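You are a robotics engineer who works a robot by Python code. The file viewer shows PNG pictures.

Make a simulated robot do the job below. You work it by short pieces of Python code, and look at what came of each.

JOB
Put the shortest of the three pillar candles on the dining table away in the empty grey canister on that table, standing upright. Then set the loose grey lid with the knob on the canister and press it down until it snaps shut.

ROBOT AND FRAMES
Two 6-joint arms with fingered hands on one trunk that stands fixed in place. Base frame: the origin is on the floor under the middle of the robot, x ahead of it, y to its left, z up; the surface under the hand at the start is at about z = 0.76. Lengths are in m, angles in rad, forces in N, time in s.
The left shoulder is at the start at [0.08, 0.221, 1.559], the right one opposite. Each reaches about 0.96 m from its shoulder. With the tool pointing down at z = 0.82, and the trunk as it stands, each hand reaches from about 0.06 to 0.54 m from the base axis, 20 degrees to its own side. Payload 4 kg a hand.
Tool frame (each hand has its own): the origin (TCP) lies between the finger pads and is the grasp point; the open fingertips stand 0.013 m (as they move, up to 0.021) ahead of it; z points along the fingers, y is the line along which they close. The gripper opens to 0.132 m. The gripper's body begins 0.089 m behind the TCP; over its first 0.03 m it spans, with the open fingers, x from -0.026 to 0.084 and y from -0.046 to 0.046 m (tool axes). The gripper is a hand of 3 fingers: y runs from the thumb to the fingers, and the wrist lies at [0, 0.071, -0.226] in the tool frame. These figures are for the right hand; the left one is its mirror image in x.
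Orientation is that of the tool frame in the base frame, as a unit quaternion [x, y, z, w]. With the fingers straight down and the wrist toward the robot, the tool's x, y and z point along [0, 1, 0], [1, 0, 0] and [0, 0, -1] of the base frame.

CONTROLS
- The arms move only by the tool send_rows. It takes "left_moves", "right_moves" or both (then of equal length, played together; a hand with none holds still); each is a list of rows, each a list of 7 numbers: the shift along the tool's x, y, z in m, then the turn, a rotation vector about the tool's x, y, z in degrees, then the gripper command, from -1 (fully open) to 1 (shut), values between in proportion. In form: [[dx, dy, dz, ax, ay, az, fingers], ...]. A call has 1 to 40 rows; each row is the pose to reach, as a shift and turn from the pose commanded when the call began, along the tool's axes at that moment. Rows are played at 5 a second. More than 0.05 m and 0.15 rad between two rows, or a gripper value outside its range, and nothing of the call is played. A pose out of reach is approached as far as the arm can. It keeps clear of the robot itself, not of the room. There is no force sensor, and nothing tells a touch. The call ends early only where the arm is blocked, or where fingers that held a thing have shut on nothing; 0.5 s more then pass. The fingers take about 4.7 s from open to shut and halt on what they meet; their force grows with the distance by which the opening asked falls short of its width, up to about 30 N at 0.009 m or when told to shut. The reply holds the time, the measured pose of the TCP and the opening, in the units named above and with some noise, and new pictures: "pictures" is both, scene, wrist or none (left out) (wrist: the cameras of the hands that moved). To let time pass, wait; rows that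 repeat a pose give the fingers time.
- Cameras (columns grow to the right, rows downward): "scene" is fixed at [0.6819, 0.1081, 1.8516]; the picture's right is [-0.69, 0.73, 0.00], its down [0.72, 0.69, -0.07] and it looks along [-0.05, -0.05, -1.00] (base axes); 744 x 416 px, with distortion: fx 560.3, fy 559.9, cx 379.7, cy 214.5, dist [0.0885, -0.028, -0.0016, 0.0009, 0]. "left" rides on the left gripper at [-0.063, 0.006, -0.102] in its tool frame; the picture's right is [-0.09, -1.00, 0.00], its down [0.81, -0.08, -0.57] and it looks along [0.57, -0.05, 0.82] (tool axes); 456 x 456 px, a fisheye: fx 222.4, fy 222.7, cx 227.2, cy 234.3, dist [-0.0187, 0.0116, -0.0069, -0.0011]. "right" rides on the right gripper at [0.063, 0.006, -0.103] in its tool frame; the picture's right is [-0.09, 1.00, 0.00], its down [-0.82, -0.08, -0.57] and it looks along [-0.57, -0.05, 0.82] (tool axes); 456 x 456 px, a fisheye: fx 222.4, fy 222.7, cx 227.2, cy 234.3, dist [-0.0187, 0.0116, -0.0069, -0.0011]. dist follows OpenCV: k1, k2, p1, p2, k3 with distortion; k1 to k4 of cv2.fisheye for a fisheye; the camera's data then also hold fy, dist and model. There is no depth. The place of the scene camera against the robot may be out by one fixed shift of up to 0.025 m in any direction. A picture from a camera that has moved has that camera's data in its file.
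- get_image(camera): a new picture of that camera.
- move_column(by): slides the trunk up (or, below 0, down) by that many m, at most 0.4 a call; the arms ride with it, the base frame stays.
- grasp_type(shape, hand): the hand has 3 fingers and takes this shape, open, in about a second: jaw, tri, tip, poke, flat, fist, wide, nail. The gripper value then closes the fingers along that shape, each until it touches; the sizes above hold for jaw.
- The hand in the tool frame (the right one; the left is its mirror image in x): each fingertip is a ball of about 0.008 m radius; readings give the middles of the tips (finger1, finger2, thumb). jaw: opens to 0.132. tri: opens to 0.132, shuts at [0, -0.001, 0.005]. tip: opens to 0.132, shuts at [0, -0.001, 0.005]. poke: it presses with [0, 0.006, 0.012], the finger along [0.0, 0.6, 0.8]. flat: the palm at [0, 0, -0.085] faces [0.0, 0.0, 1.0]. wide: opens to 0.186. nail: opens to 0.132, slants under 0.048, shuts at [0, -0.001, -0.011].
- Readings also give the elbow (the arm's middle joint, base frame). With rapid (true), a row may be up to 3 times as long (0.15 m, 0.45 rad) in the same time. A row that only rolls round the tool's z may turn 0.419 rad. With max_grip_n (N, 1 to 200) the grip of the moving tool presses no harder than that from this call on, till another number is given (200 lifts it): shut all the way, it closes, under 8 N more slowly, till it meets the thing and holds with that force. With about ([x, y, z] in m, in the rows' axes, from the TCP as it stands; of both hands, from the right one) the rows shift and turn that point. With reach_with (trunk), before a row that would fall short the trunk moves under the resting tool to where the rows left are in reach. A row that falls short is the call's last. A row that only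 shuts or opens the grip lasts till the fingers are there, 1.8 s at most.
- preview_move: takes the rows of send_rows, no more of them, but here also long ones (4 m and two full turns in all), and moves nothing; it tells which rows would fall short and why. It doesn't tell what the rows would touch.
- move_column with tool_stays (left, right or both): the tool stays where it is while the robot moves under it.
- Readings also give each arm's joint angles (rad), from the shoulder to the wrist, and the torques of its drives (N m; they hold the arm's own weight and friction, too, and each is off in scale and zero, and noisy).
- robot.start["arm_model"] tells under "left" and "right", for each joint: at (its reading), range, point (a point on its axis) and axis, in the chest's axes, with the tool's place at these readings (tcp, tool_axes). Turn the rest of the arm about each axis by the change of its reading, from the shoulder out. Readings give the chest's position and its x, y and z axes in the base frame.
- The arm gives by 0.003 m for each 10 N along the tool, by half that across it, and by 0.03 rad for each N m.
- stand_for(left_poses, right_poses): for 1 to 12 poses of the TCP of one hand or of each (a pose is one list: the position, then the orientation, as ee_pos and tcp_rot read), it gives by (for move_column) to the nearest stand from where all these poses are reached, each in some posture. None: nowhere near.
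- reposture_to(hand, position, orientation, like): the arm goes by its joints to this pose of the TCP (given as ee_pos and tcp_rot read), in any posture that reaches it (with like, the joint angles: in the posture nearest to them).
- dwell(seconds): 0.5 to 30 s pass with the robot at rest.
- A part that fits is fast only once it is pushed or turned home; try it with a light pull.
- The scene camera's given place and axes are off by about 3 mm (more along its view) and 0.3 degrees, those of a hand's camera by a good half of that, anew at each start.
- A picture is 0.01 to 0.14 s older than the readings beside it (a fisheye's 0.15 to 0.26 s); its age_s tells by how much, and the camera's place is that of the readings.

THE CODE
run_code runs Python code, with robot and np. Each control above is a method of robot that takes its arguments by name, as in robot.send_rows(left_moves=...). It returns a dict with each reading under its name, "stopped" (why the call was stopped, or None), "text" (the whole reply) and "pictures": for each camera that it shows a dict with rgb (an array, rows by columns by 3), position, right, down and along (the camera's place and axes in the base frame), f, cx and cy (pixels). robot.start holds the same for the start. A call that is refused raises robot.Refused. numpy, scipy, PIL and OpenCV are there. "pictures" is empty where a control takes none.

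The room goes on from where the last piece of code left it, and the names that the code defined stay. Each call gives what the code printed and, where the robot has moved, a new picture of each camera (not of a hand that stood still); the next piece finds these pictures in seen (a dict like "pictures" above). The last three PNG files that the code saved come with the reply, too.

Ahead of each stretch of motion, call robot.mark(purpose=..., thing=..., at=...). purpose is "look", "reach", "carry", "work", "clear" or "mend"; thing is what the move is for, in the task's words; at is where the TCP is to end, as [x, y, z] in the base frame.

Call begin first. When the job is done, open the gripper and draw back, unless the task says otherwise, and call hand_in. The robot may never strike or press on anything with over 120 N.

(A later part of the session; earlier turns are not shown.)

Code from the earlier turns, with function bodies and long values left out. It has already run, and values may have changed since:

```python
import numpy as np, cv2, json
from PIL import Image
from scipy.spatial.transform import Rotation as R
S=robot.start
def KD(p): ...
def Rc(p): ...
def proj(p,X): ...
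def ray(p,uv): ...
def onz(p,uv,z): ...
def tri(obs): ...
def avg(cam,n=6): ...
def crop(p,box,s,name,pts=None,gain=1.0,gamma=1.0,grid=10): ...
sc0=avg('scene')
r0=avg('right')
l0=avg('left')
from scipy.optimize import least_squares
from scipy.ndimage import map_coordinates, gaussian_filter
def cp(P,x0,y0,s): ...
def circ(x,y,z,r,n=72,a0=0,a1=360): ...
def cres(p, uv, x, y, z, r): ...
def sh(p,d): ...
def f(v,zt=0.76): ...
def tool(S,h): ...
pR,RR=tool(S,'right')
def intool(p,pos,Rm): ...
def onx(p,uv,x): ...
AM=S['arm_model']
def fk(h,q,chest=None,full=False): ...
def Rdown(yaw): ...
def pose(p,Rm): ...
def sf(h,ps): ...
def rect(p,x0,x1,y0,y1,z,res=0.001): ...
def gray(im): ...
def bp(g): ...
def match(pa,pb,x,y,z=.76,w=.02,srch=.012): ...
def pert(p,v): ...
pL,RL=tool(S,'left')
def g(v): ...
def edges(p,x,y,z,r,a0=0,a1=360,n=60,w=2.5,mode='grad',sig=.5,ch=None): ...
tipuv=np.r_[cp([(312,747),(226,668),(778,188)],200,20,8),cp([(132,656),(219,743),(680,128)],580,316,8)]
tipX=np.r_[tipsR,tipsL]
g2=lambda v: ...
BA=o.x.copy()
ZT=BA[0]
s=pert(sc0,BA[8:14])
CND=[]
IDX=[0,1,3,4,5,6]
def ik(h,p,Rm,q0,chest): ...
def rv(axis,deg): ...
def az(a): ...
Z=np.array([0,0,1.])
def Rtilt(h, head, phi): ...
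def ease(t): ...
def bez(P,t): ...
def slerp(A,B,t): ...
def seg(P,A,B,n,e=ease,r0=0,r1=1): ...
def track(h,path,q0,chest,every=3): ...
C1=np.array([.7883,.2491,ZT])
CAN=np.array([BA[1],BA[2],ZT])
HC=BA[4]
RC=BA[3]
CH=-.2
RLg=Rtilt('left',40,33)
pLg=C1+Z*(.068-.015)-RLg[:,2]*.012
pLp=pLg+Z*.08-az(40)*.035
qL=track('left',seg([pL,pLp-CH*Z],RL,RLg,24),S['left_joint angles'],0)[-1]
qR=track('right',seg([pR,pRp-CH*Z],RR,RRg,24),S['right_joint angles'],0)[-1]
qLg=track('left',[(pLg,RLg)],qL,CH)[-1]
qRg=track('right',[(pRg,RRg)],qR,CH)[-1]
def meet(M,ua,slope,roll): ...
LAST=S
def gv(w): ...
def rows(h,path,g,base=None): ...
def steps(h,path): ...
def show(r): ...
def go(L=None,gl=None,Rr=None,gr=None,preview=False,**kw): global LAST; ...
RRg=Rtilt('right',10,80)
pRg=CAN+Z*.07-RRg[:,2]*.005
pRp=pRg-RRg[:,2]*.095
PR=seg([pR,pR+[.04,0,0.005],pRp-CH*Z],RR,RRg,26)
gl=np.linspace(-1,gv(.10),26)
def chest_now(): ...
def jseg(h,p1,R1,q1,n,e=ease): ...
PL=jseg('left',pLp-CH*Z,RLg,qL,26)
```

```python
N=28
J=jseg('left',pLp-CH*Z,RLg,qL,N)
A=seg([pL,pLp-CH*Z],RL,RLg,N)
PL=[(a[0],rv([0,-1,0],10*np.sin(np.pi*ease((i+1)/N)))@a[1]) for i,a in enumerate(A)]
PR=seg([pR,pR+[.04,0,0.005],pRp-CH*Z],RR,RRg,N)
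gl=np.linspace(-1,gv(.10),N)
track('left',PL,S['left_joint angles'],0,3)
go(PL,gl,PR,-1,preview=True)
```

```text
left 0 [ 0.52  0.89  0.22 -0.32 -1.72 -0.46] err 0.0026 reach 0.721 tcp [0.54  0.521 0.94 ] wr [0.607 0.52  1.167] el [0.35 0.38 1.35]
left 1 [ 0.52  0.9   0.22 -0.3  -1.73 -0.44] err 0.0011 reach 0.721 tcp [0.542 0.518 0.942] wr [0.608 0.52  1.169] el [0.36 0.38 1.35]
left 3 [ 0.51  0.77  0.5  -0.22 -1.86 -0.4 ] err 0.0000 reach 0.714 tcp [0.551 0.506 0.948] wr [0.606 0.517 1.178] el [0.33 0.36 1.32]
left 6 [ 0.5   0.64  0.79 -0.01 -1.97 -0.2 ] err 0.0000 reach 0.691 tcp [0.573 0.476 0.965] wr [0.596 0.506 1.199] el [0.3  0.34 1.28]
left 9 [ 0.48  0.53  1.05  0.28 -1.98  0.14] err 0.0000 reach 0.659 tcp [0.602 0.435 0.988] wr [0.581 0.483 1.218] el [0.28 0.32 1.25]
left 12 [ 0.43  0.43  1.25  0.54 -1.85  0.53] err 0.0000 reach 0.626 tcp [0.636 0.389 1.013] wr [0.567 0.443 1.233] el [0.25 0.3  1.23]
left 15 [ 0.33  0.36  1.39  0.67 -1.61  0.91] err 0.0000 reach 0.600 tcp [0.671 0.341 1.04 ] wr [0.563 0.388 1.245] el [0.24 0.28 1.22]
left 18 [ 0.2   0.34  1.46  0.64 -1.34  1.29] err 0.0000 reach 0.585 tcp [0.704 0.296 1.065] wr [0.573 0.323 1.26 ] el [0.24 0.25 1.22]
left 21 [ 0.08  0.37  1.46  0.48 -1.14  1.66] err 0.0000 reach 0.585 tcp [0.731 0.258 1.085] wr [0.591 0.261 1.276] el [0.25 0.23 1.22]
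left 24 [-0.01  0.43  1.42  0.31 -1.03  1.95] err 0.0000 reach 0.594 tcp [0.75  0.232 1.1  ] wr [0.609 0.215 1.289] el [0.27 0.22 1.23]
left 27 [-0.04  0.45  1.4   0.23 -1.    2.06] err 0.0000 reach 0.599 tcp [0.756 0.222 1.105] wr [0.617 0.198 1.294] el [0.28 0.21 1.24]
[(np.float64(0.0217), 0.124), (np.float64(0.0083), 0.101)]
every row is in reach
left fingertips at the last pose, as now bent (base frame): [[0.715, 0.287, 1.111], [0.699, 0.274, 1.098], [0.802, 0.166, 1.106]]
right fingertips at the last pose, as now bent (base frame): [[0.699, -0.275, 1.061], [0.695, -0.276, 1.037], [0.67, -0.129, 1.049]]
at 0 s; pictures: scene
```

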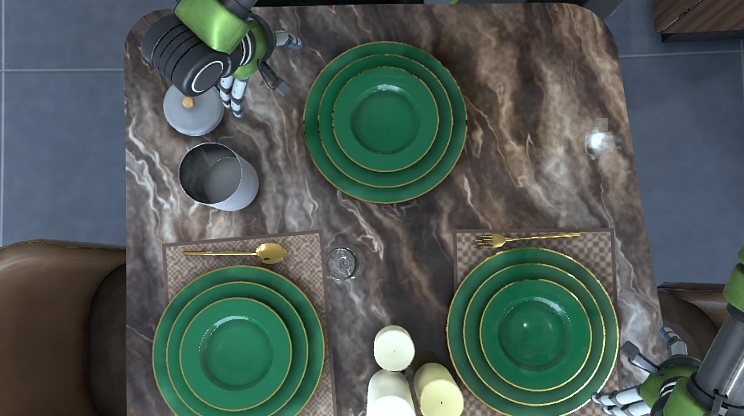

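```python
robot.mark(purpose='reach',thing='shortest pillar candle (left hand) and grey canister (right hand)',at=pLg.round(3).tolist())
go(PL,gl,PR,-1)
l1=avg('left',3);r1=avg('right',3);sc1=avg('scene',2)
def cyl(p,x,y,r,h,z0=None):
    z0=ZT if z0 is None else z0
    return np.r_[proj(p,circ(x,y,z0,r)),proj(p,circ(x,y,z0+h,r))]
crop(l1,(100,80,360,340),4,'a.png',pts=[cyl(l1,*c) for c in CND])
crop(r1,(100,130,400,390),4,'b.png',pts=[cyl(r1,CAN[0],CAN[1],RC,HC)])
```

```text
t 6.7 stopped None chest [0.0033, 0.0, 1.5579]
left [0.752, 0.2213, 1.1086] [-0.327, 0.901, 0.095, 0.268] w 0.0993 q [-0.044, 0.431, 0.0, 1.44, 0.232, -1.018, 2.063] tq [1.4, 15.43, -1.07, 7.73, 0.28, 0.94, 0.11] tips [[-0.0118, 0.0575, 0.0044], [0.0118, 0.0583, 0.0051], [-0.0002, -0.059, 0.0043]]
right [0.6796, -0.2045, 1.0496] [0.762, 0.068, 0.641, -0.054] w 0.132 q [0.229, 0.089, 0.0, 1.3, 1.517, -1.093, -0.031] tq [1.69, 10.54, 1.2, 9.32, 0.67, -0.14, 0.11] tips [[0.0117, 0.0734, 0.0049], [-0.0123, 0.074, 0.0048], [-0.0001, -0.0754, 0.0046]]
left off [-0.0045 -0.0011  0.0036] [-0.15 -0.18 -0.17]
right off [-0.0015 -0.0007  0.0003] [-0.26 -0.16 -0.04]
at 7 s; pictures: scene, right, left, a.png, b.png
```

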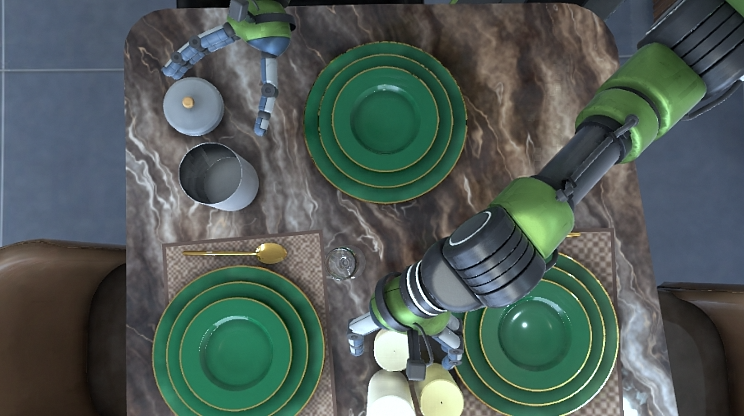

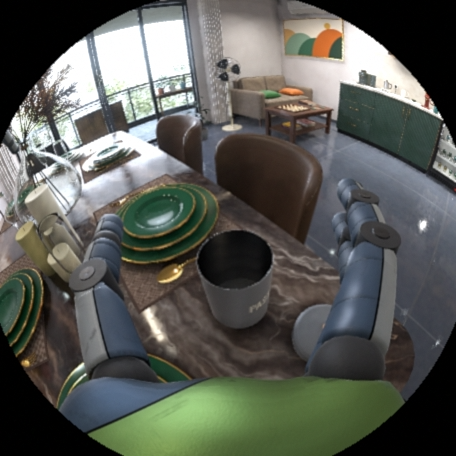

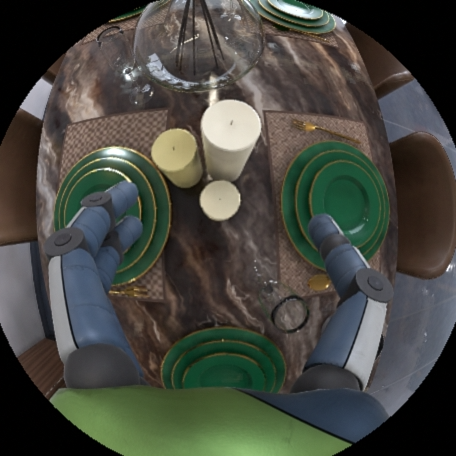

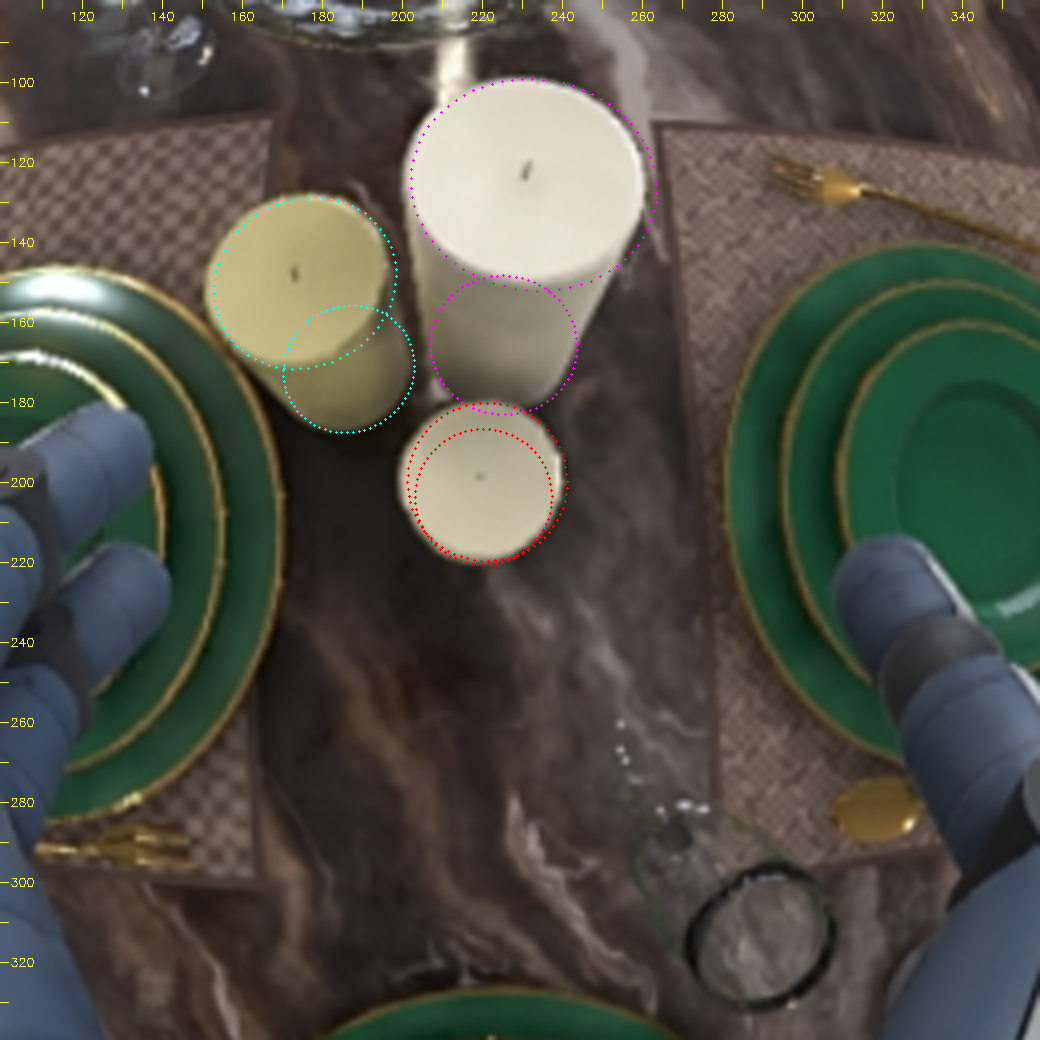

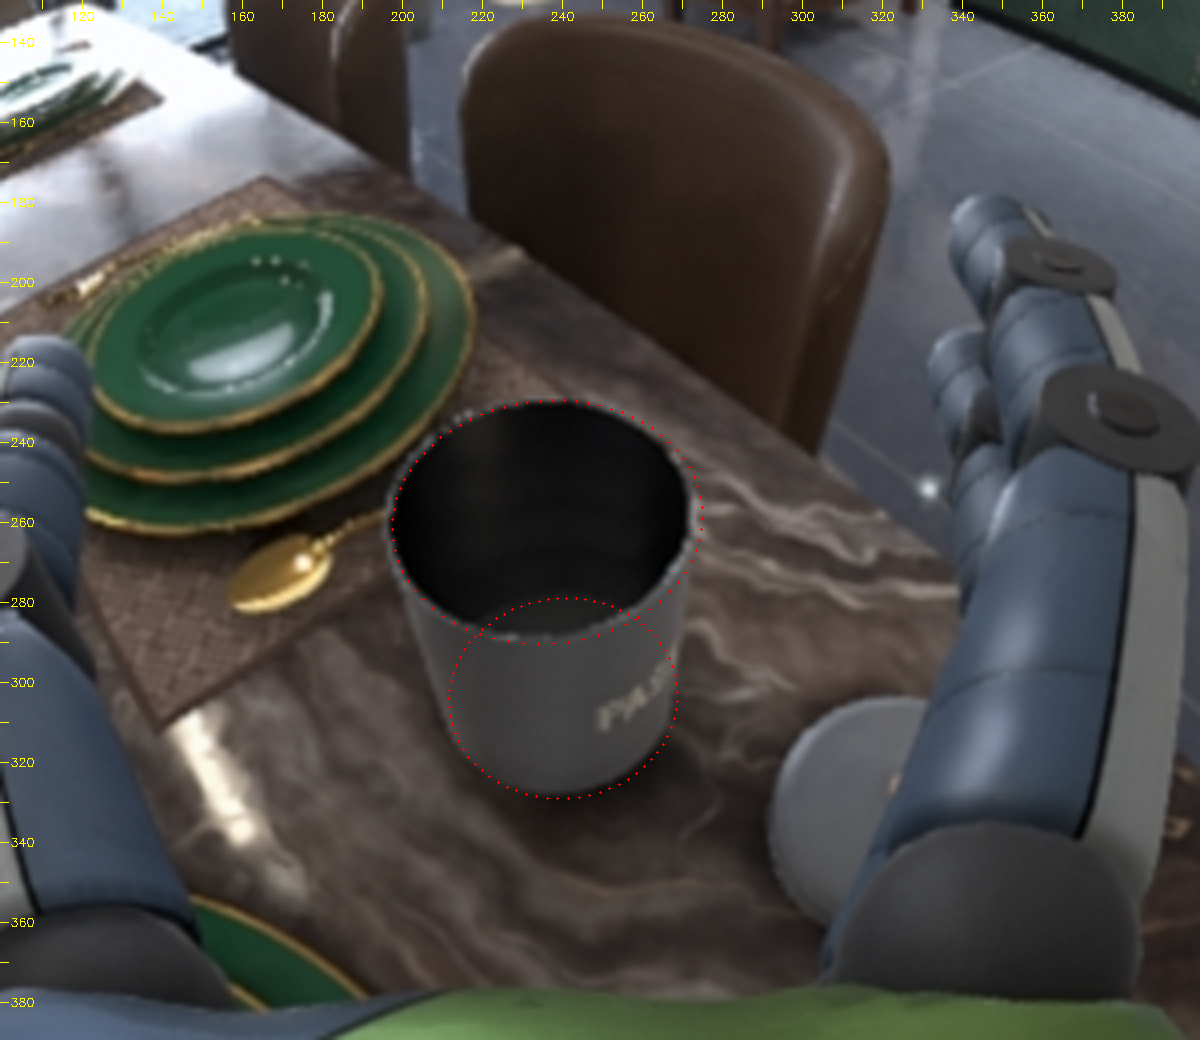

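```python
print('flute',tri([(l1,(289.5,313)),(s,(340.5,263.5))]))
r=robot.move_column(by=-0.2);LAST=r;show(r)
l2=avg('left',3);r2=avg('right',3);sc2=avg('scene',2)
crop(l2,(60,20,400,340),3,'a.png',pts=[cyl(l2,*c) for c in CND])
crop(r2,(60,80,400,400),3,'b.png',pts=[cyl(r2,CAN[0],CAN[1],RC,HC)])
```

```text
flute (array([0.73388803, 0.0801883 , 0.97455588]), [np.float64(0.0007752986238944793), np.float64(0.0007752986238941767)])
t 9.7 stopped None chest [0.0031, -0.001, 1.3596]
left [0.7525, 0.2222, 0.9115] [-0.328, 0.9, 0.095, 0.27] w 0.0993 q [-0.044, 0.431, 0.0, 1.445, 0.23, -1.021, 2.063] tq [0.83, 15.18, -0.76, 7.16, 0.22, 1.1, 0.13] tips [[-0.0118, 0.0575, 0.0044], [0.0118, 0.0583, 0.0051], [-0.0002, -0.059, 0.0043]]
right [0.6796, -0.2029, 0.8497] [0.762, 0.068, 0.641, -0.054] w 0.132 q [0.229, 0.086, 0.0, 1.306, 1.515, -1.091, -0.03] tq [2.62, 11.19, 1.53, 8.04, 0.87, -0.05, -0.02] tips [[0.0117, 0.0734, 0.0049], [-0.0123, 0.074, 0.0048], [-0.0001, -0.0754, 0.0046]]
at 10 s; pictures: scene, right, left, a.png, b.png
```

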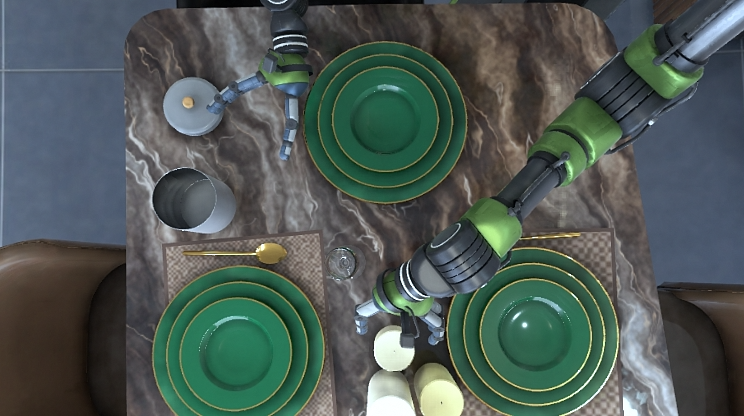

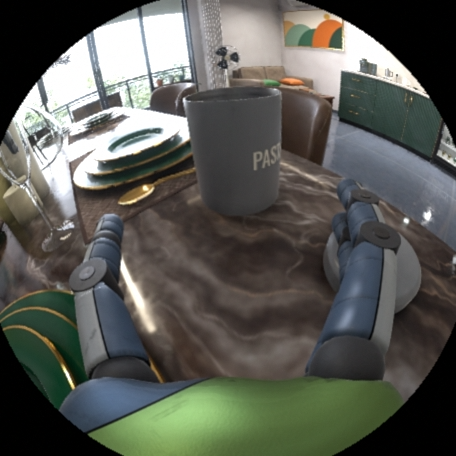

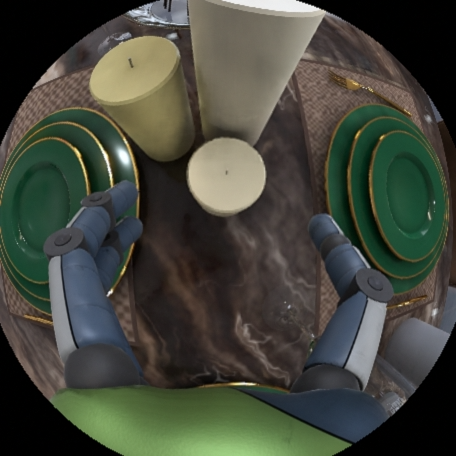

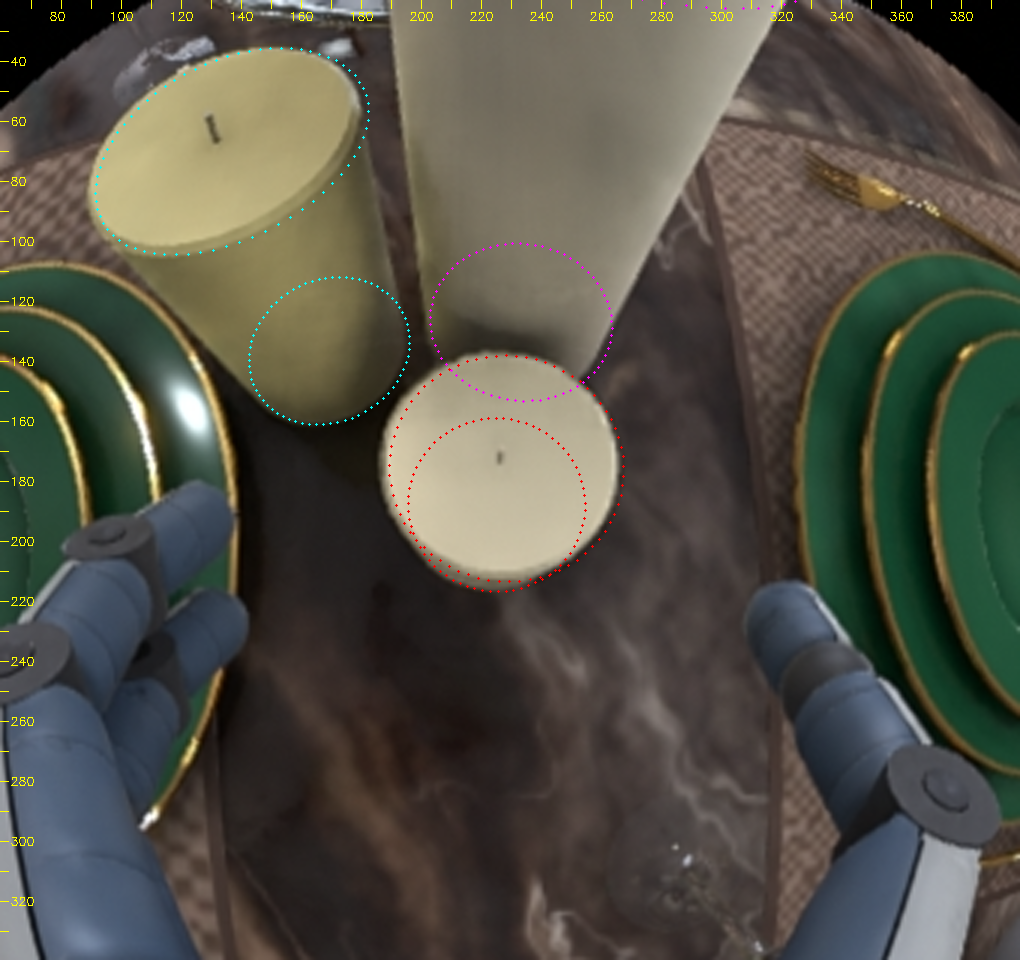

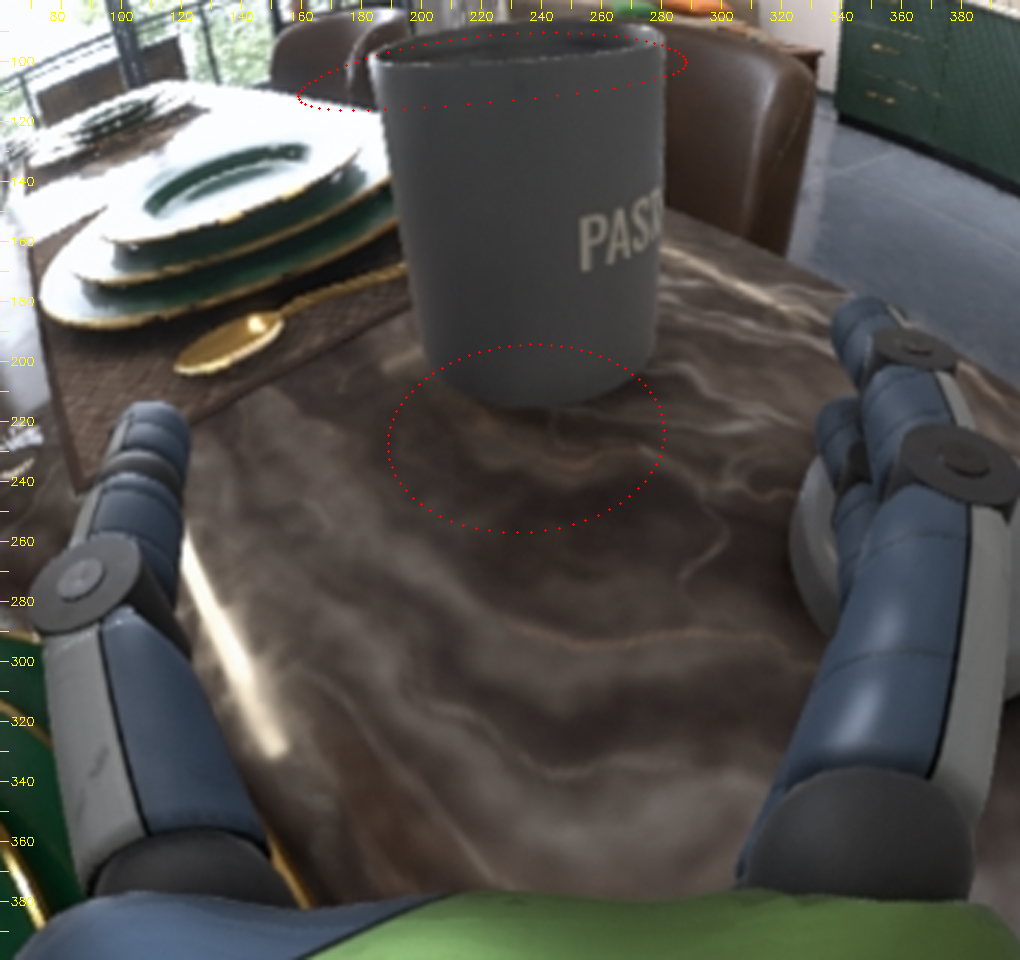

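```python
sc3=avg('scene',3);r3=avg('right',3)
print('change while standing',np.abs(sc3['rgb'][160:240,145:245].astype(float)-sc2['rgb'][160:240,145:245]).mean())
d=np.abs(gaussian_filter(gray(sc3['rgb']),1)-gaussian_filter(gray(sc0['rgb']),1))
Image.fromarray(np.clip(d*4,0,255).astype(np.uint8)).resize((1488,832)).save('c.png')
s3=pert(sc3,BA[8:14])
X=onz(s3,(184.5,198.5),ZT+HC)[0];print(X)
v=np.array([X[0],X[1],RC,HC])
for it in range(3):
    e1=edges(s3,v[0],v[1],ZT+v[3],v[2]-.0008,mode='ridge',w=2)
    e2=edges(r3,v[0],v[1],ZT,v[2],125,240,24,w=3)
    e3=edges(r3,v[0],v[1],ZT+v[3],v[2]-.0008,125,240,24,w=3,mode='ridge')
    oo=least_squares(lambda v:np.r_[cres(s3,e1,v[0],v[1],ZT+v[3],v[2]-.0008),cres(r3,e2,v[0],v[1],ZT,v[2]),cres(r3,e3,v[0],v[1],ZT+v[3],v[2]-.0008)],v,loss='soft_l1',f_scale=.3);v=oo.x;print(v.round(4),np.sqrt(np.mean(oo.fun**2)))
CAN2=v.copy()
crop(r3,(150,60,320,240),6,'b.png',pts=[cyl(r3,*v)],gamma=.7)
crop(sc3,(130,60,310,250),5,'a.png',pts=[cyl(s3,*v),cyl(s3,CAN[0],CAN[1],RC,HC)])
p,Rm=tool(LAST,'right');T=p+np.array(LAST['right_fingertips'])@Rm.T
print('tip gap to old canister wall',np.linalg.norm(T[:,:2]-CAN[:2],axis=1)-RC-.009)
```

```text
change while standing 0.595625
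[ 0.83837705 -0.18723534  0.89676785]
[ 0.8396 -0.1886  0.0536  0.1324] 0.9641767799371929
[ 0.8397 -0.1888  0.0537  0.1324] 0.8292779119539468
[ 0.8397 -0.1889  0.0538  0.1324] 0.7227901962591947
tip gap to old canister wall [0.0560043  0.05979014 0.06041874]
at 10 s; pictures: c.png, b.png, a.png
```

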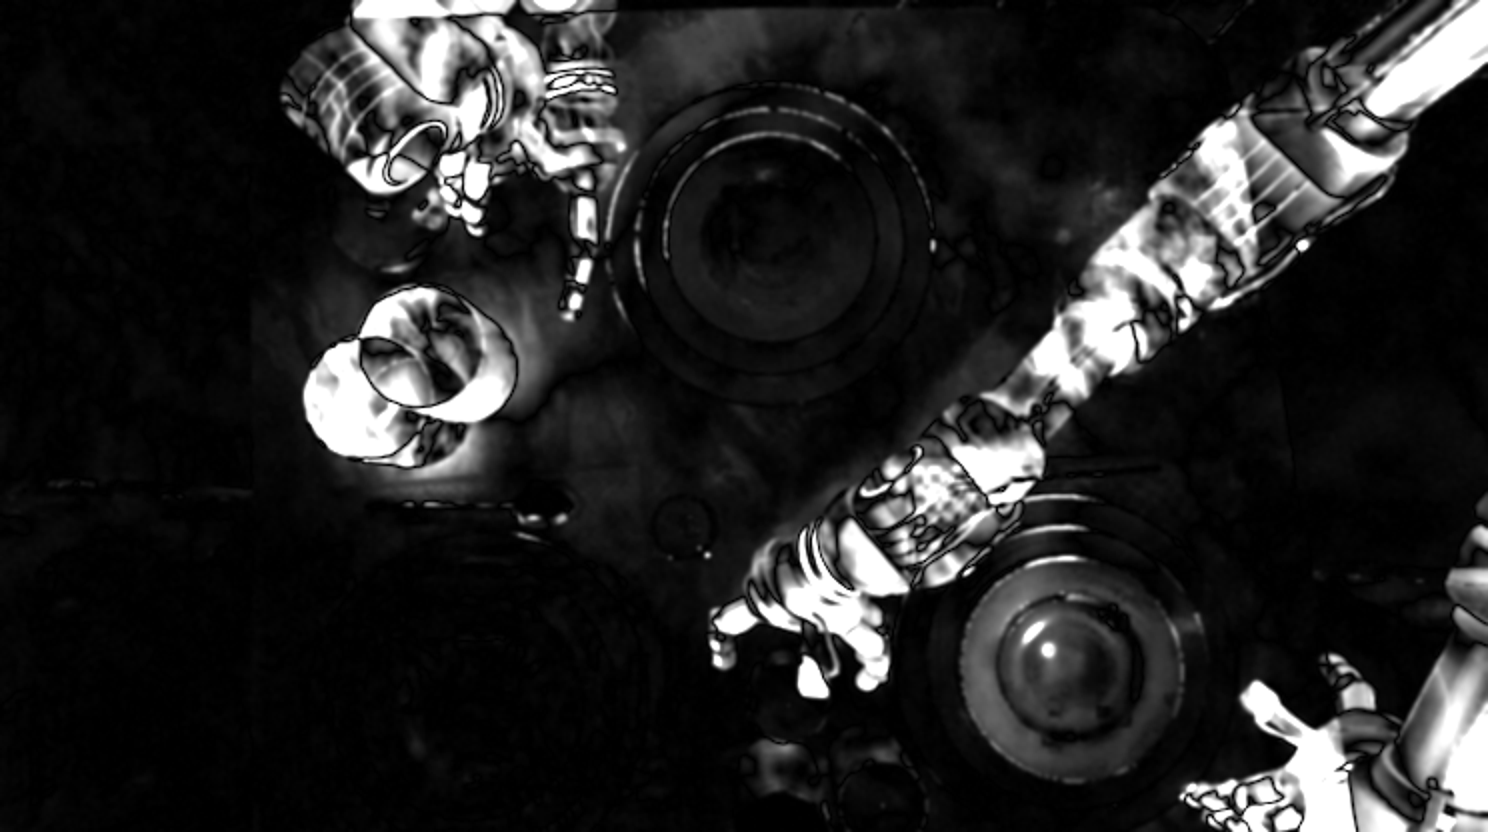

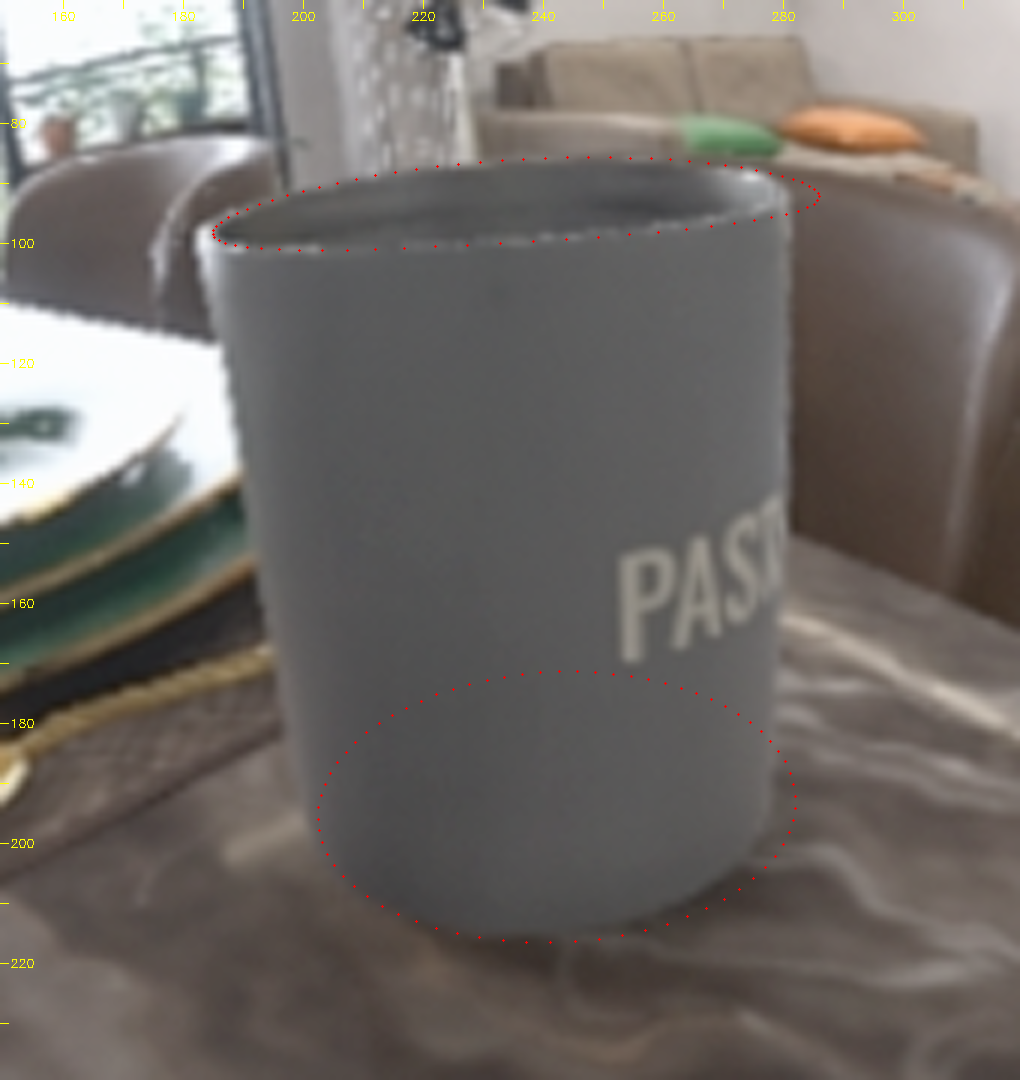

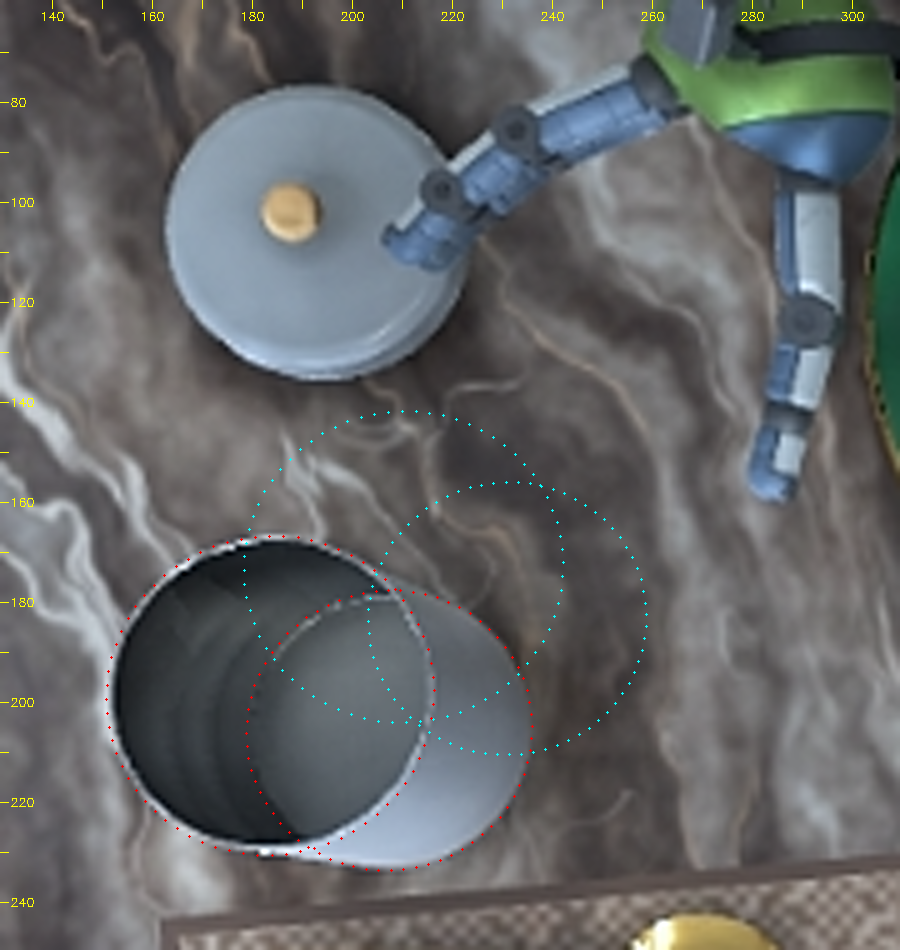

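```python
Image.fromarray(np.hstack([rect(s3,.55,1.,-.45,.1,ZT),rect(r1,.55,1.,-.45,.1,ZT),rect(r3,.55,1.,-.45,.1,ZT)])).save('a.png')
def automatch(ps,ph,xr,yr,thr=.88,st=.025):
    out=[]
    for x in np.arange(*xr,st):
        for y in np.arange(*yr,st):
            if min(np.hypot(x-a,y-b)-c for a,b,c in[(.485,-.052,.2),(.59,.425,.2),(1.,.05,.21),(.72,-.34,.085),(.735,.08,.05),(.788,.249,.06),(.787,.35,.07),(.854,.3,.07),(.83,-.04,.045)])<0: continue
            uv=proj(ph,[x,y,ZT])[0]
            if np.hypot(*(uv-[227,234]))>205 or uv[1]>360: continue
            us=proj(ps,[x,y,ZT])[0]
            if not(140<us[0]<620 and 20<us[1]<400): continue
            m=match(ps,ph,x,y,ZT,w=.018,srch=.008)
            if m and m[0]>thr: out.append(m)
    return out
views={'r0':(r0,s,(.4,.9),(-.5,0)),'r1':(r1,s,(.55,1.),(-.45,.25)),'r3':(r3,s3,(.6,.9),(-.4,.05)),'l0':(l0,s,(.25,.6),(.3,.65)),'l1':(l1,s,(.5,1.),(-.05,.4)),'l2':(l2,s,(.6,.95),(.05,.4))}
MM={}
for k,(ph,ps,xr,yr) in views.items():
    M=automatch(ps,ph,xr,yr);MM[k]=(np.array([m[1] for m in M]),np.array([m[2] for m in M]));D=np.array([m[3:] for m in M]);print(k,len(M),D.mean(0).round(4),D.std(0).round(4))
def mount(p,v):
    C=Rc(p);q=dict(p);q['position']=p['position']+C@v[:3];C2=C@R.from_rotvec(v[3:6]).as_matrix()
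    q['right'],q['down'],q['along']=C2.T;return q
keys=list(views)
def cams(v):
    return {k:pert(mount(views[k][0],v[7:13] if k[0]=='r' else v[13:19]),v[19+6*i:25+6*i]) for i,k in enumerate(keys)}
def G(v):
    zt=v[0];ss=pert(sc0,v[1:7]);cs=cams(v);res=[]
    for k in keys: res.append(((onz(ss,MM[k][0],zt)-onz(cs[k],MM[k][1],zt))[:,:2]/.0005).ravel())
    res.append(((proj(ss,tipX)-tipuv)/.9).ravel())
    res+=[v[1:4]/.015,v[4:7]/.005,v[7:10]/.0018,v[10:13]/.003,v[13:16]/.0018,v[16:19]/.003,(v[19:].reshape(-1,6)/[.0007,.0007,.0007,.0015,.0015,.0015]).ravel()]
    return np.concatenate(res)
o=least_squares(G,np.r_[ZT,BA[8:14],np.zeros(12+6*len(keys))],loss='soft_l1',x_scale=.001);B2=o.x
sd=np.sqrt(np.diag(np.linalg.inv(o.jac.T@o.jac)))
print(B2[:19].round(4),'\n',sd[:19].round(4),'\n',B2[19:].reshape(-1,6).round(4),np.sqrt(np.mean(o.fun**2)))
```

```text
r0 34 [-0.      0.0012] [0.0004 0.0002]
r1 46 [0.0008 0.0034] [0.0006 0.0009]
r3 33 [0.0004 0.0027] [0.0005 0.0009]
l0 4 [ 0.002  -0.0008] [0.     0.0002]
l1 58 [-0.0011  0.0028] [0.0002 0.0002]
l2 43 [-0.0002  0.0029] [0.0007 0.0005]
[ 0.7616  0.0062  0.008  -0.0111  0.0023  0.0032 -0.0008  0.0017 -0.0002 -0.0005 -0.0035  0.0005 -0.001   0.0018  0.     -0.0001 -0.0019  0.0001 -0.0012] 
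 [0.0015 0.0027 0.0033 0.0011 0.0029 0.0027 0.0011 0.001  0.0008 0.0011 0.0018 0.0013 0.0013 0.0009 0.0009 0.0011 0.0021 0.0021 0.0015] 
 [[-0.0008 -0.0002 -0.0001 -0.0001  0.0005  0.0005]
 [ 0.0016 -0.0001 -0.0005 -0.0005  0.0006 -0.0001]
 [-0.0012 -0.0011  0.0022  0.0005 -0.0001 -0.0004]
 [-0.      0.0002  0.      0.0002  0.     -0.0001]
 [ 0.0003 -0.0001 -0.0008 -0.0002 -0.0004 -0.    ]
 [-0.      0.0001  0.0016  0.      0.0005  0.0004]] 0.6631772588209452
at 10 s; pictures: a.png
```

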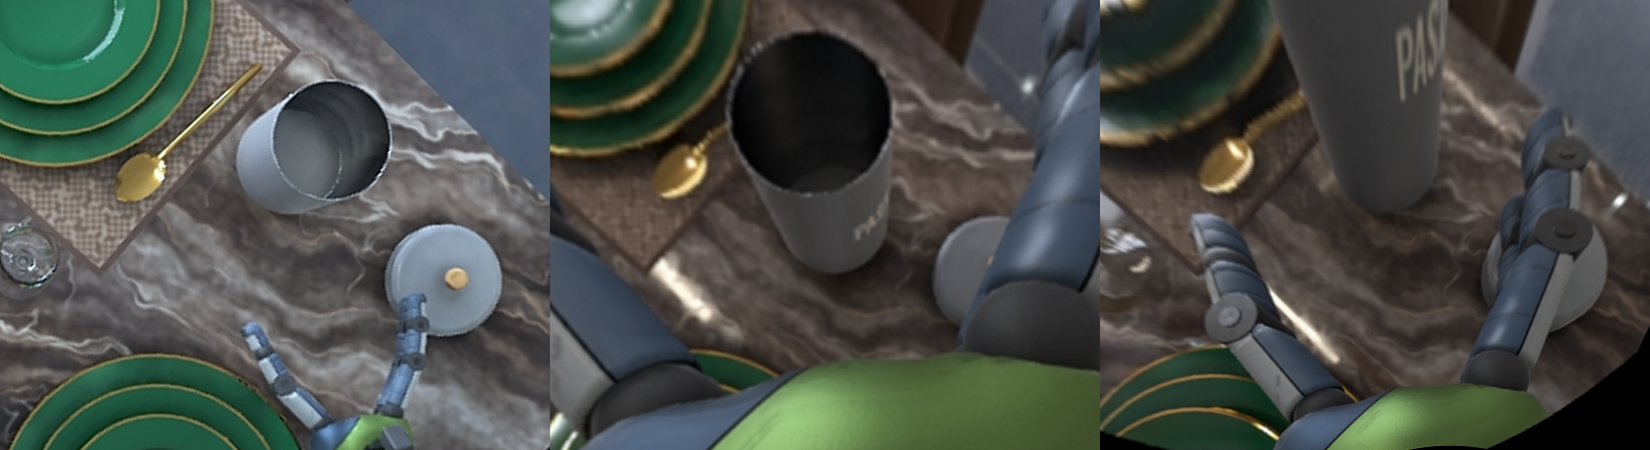

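```python
ZT=B2[0];cs=cams(B2);SC=lambda p:pert(p,B2[1:7]);RCam=lambda p:mount(p,B2[7:13]);LCam=lambda p:mount(p,B2[13:19])
s=SC(sc0);s3=SC(sc3)
def fit(fun,v,n=3,fs=.3):
    for it in range(n):
        items=fun(v);E=[edges(p,*c,**kw) for p,c,kw in items]
        oo=least_squares(lambda v:np.concatenate([cres(p,e,*c) for (p,c,kw),e in zip(fun(v),E) if len(e)]),v,loss='soft_l1',f_scale=fs,x_scale=.001);v=oo.x
    print(v.round(4),'med res',np.median(np.abs(oo.fun)).round(2));return v
c1=fit(lambda v:[(cs['l2'],(v[0],v[1],ZT+v[3],v[2]),dict(mode='fall',w=4)),(cs['l1'],(v[0],v[1],ZT+v[3],v[2]),dict(mode='fall')),(s,(v[0],v[1],ZT+v[3],v[4]),dict(mode='fall'))],np.array([.788,.252,.036,.068,.036]))
cn=fit(lambda v:[(s3,(v[0],v[1],ZT+v[3],v[2]-.0008),dict(mode='ridge',w=1.5)),(cs['r3'],(v[0],v[1],ZT,v[2]),dict(a0=125,a1=240,n=24,w=2)),(cs['r3'],(v[0],v[1],ZT+v[3],v[2]-.0008),dict(a0=100,a1=260,n=24,w=2,mode='ridge')),
   (s,(v[4],v[5],ZT+v[3],v[2]-.0008),dict(mode='ridge',w=1.5)),(cs['r0'],(v[4],v[5],ZT+v[3],v[2]-.0008),dict(mode='ridge',w=2,a0=45,a1=330)),(cs['r1'],(v[4],v[5],ZT+v[3],v[2]-.0008),dict(mode='ridge',w=1.5))],np.array([.839,-.185,.0528,.1345,.778,-.185]))
crop(l2,(176,126,276,226),9,'a.png',pts=[cyl(cs['l2'],*c1[:4])])
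crop(r3,(150,60,320,240),5,'b.png',pts=[cyl(cs['r3'],*cn[:4])],gamma=.7)
crop(r1,(0,170,110,300),7,'c.png',pts=[cyl(cs['r1'],*c1[:4])],gamma=.7)
```

```text
[0.7874 0.2495 0.036  0.0724 0.0359] med res 0.3
[ 0.8406 -0.1874  0.0536  0.1341  0.7801 -0.1861] med res 0.29
at 10 s; pictures: a.png, b.png, c.png
```

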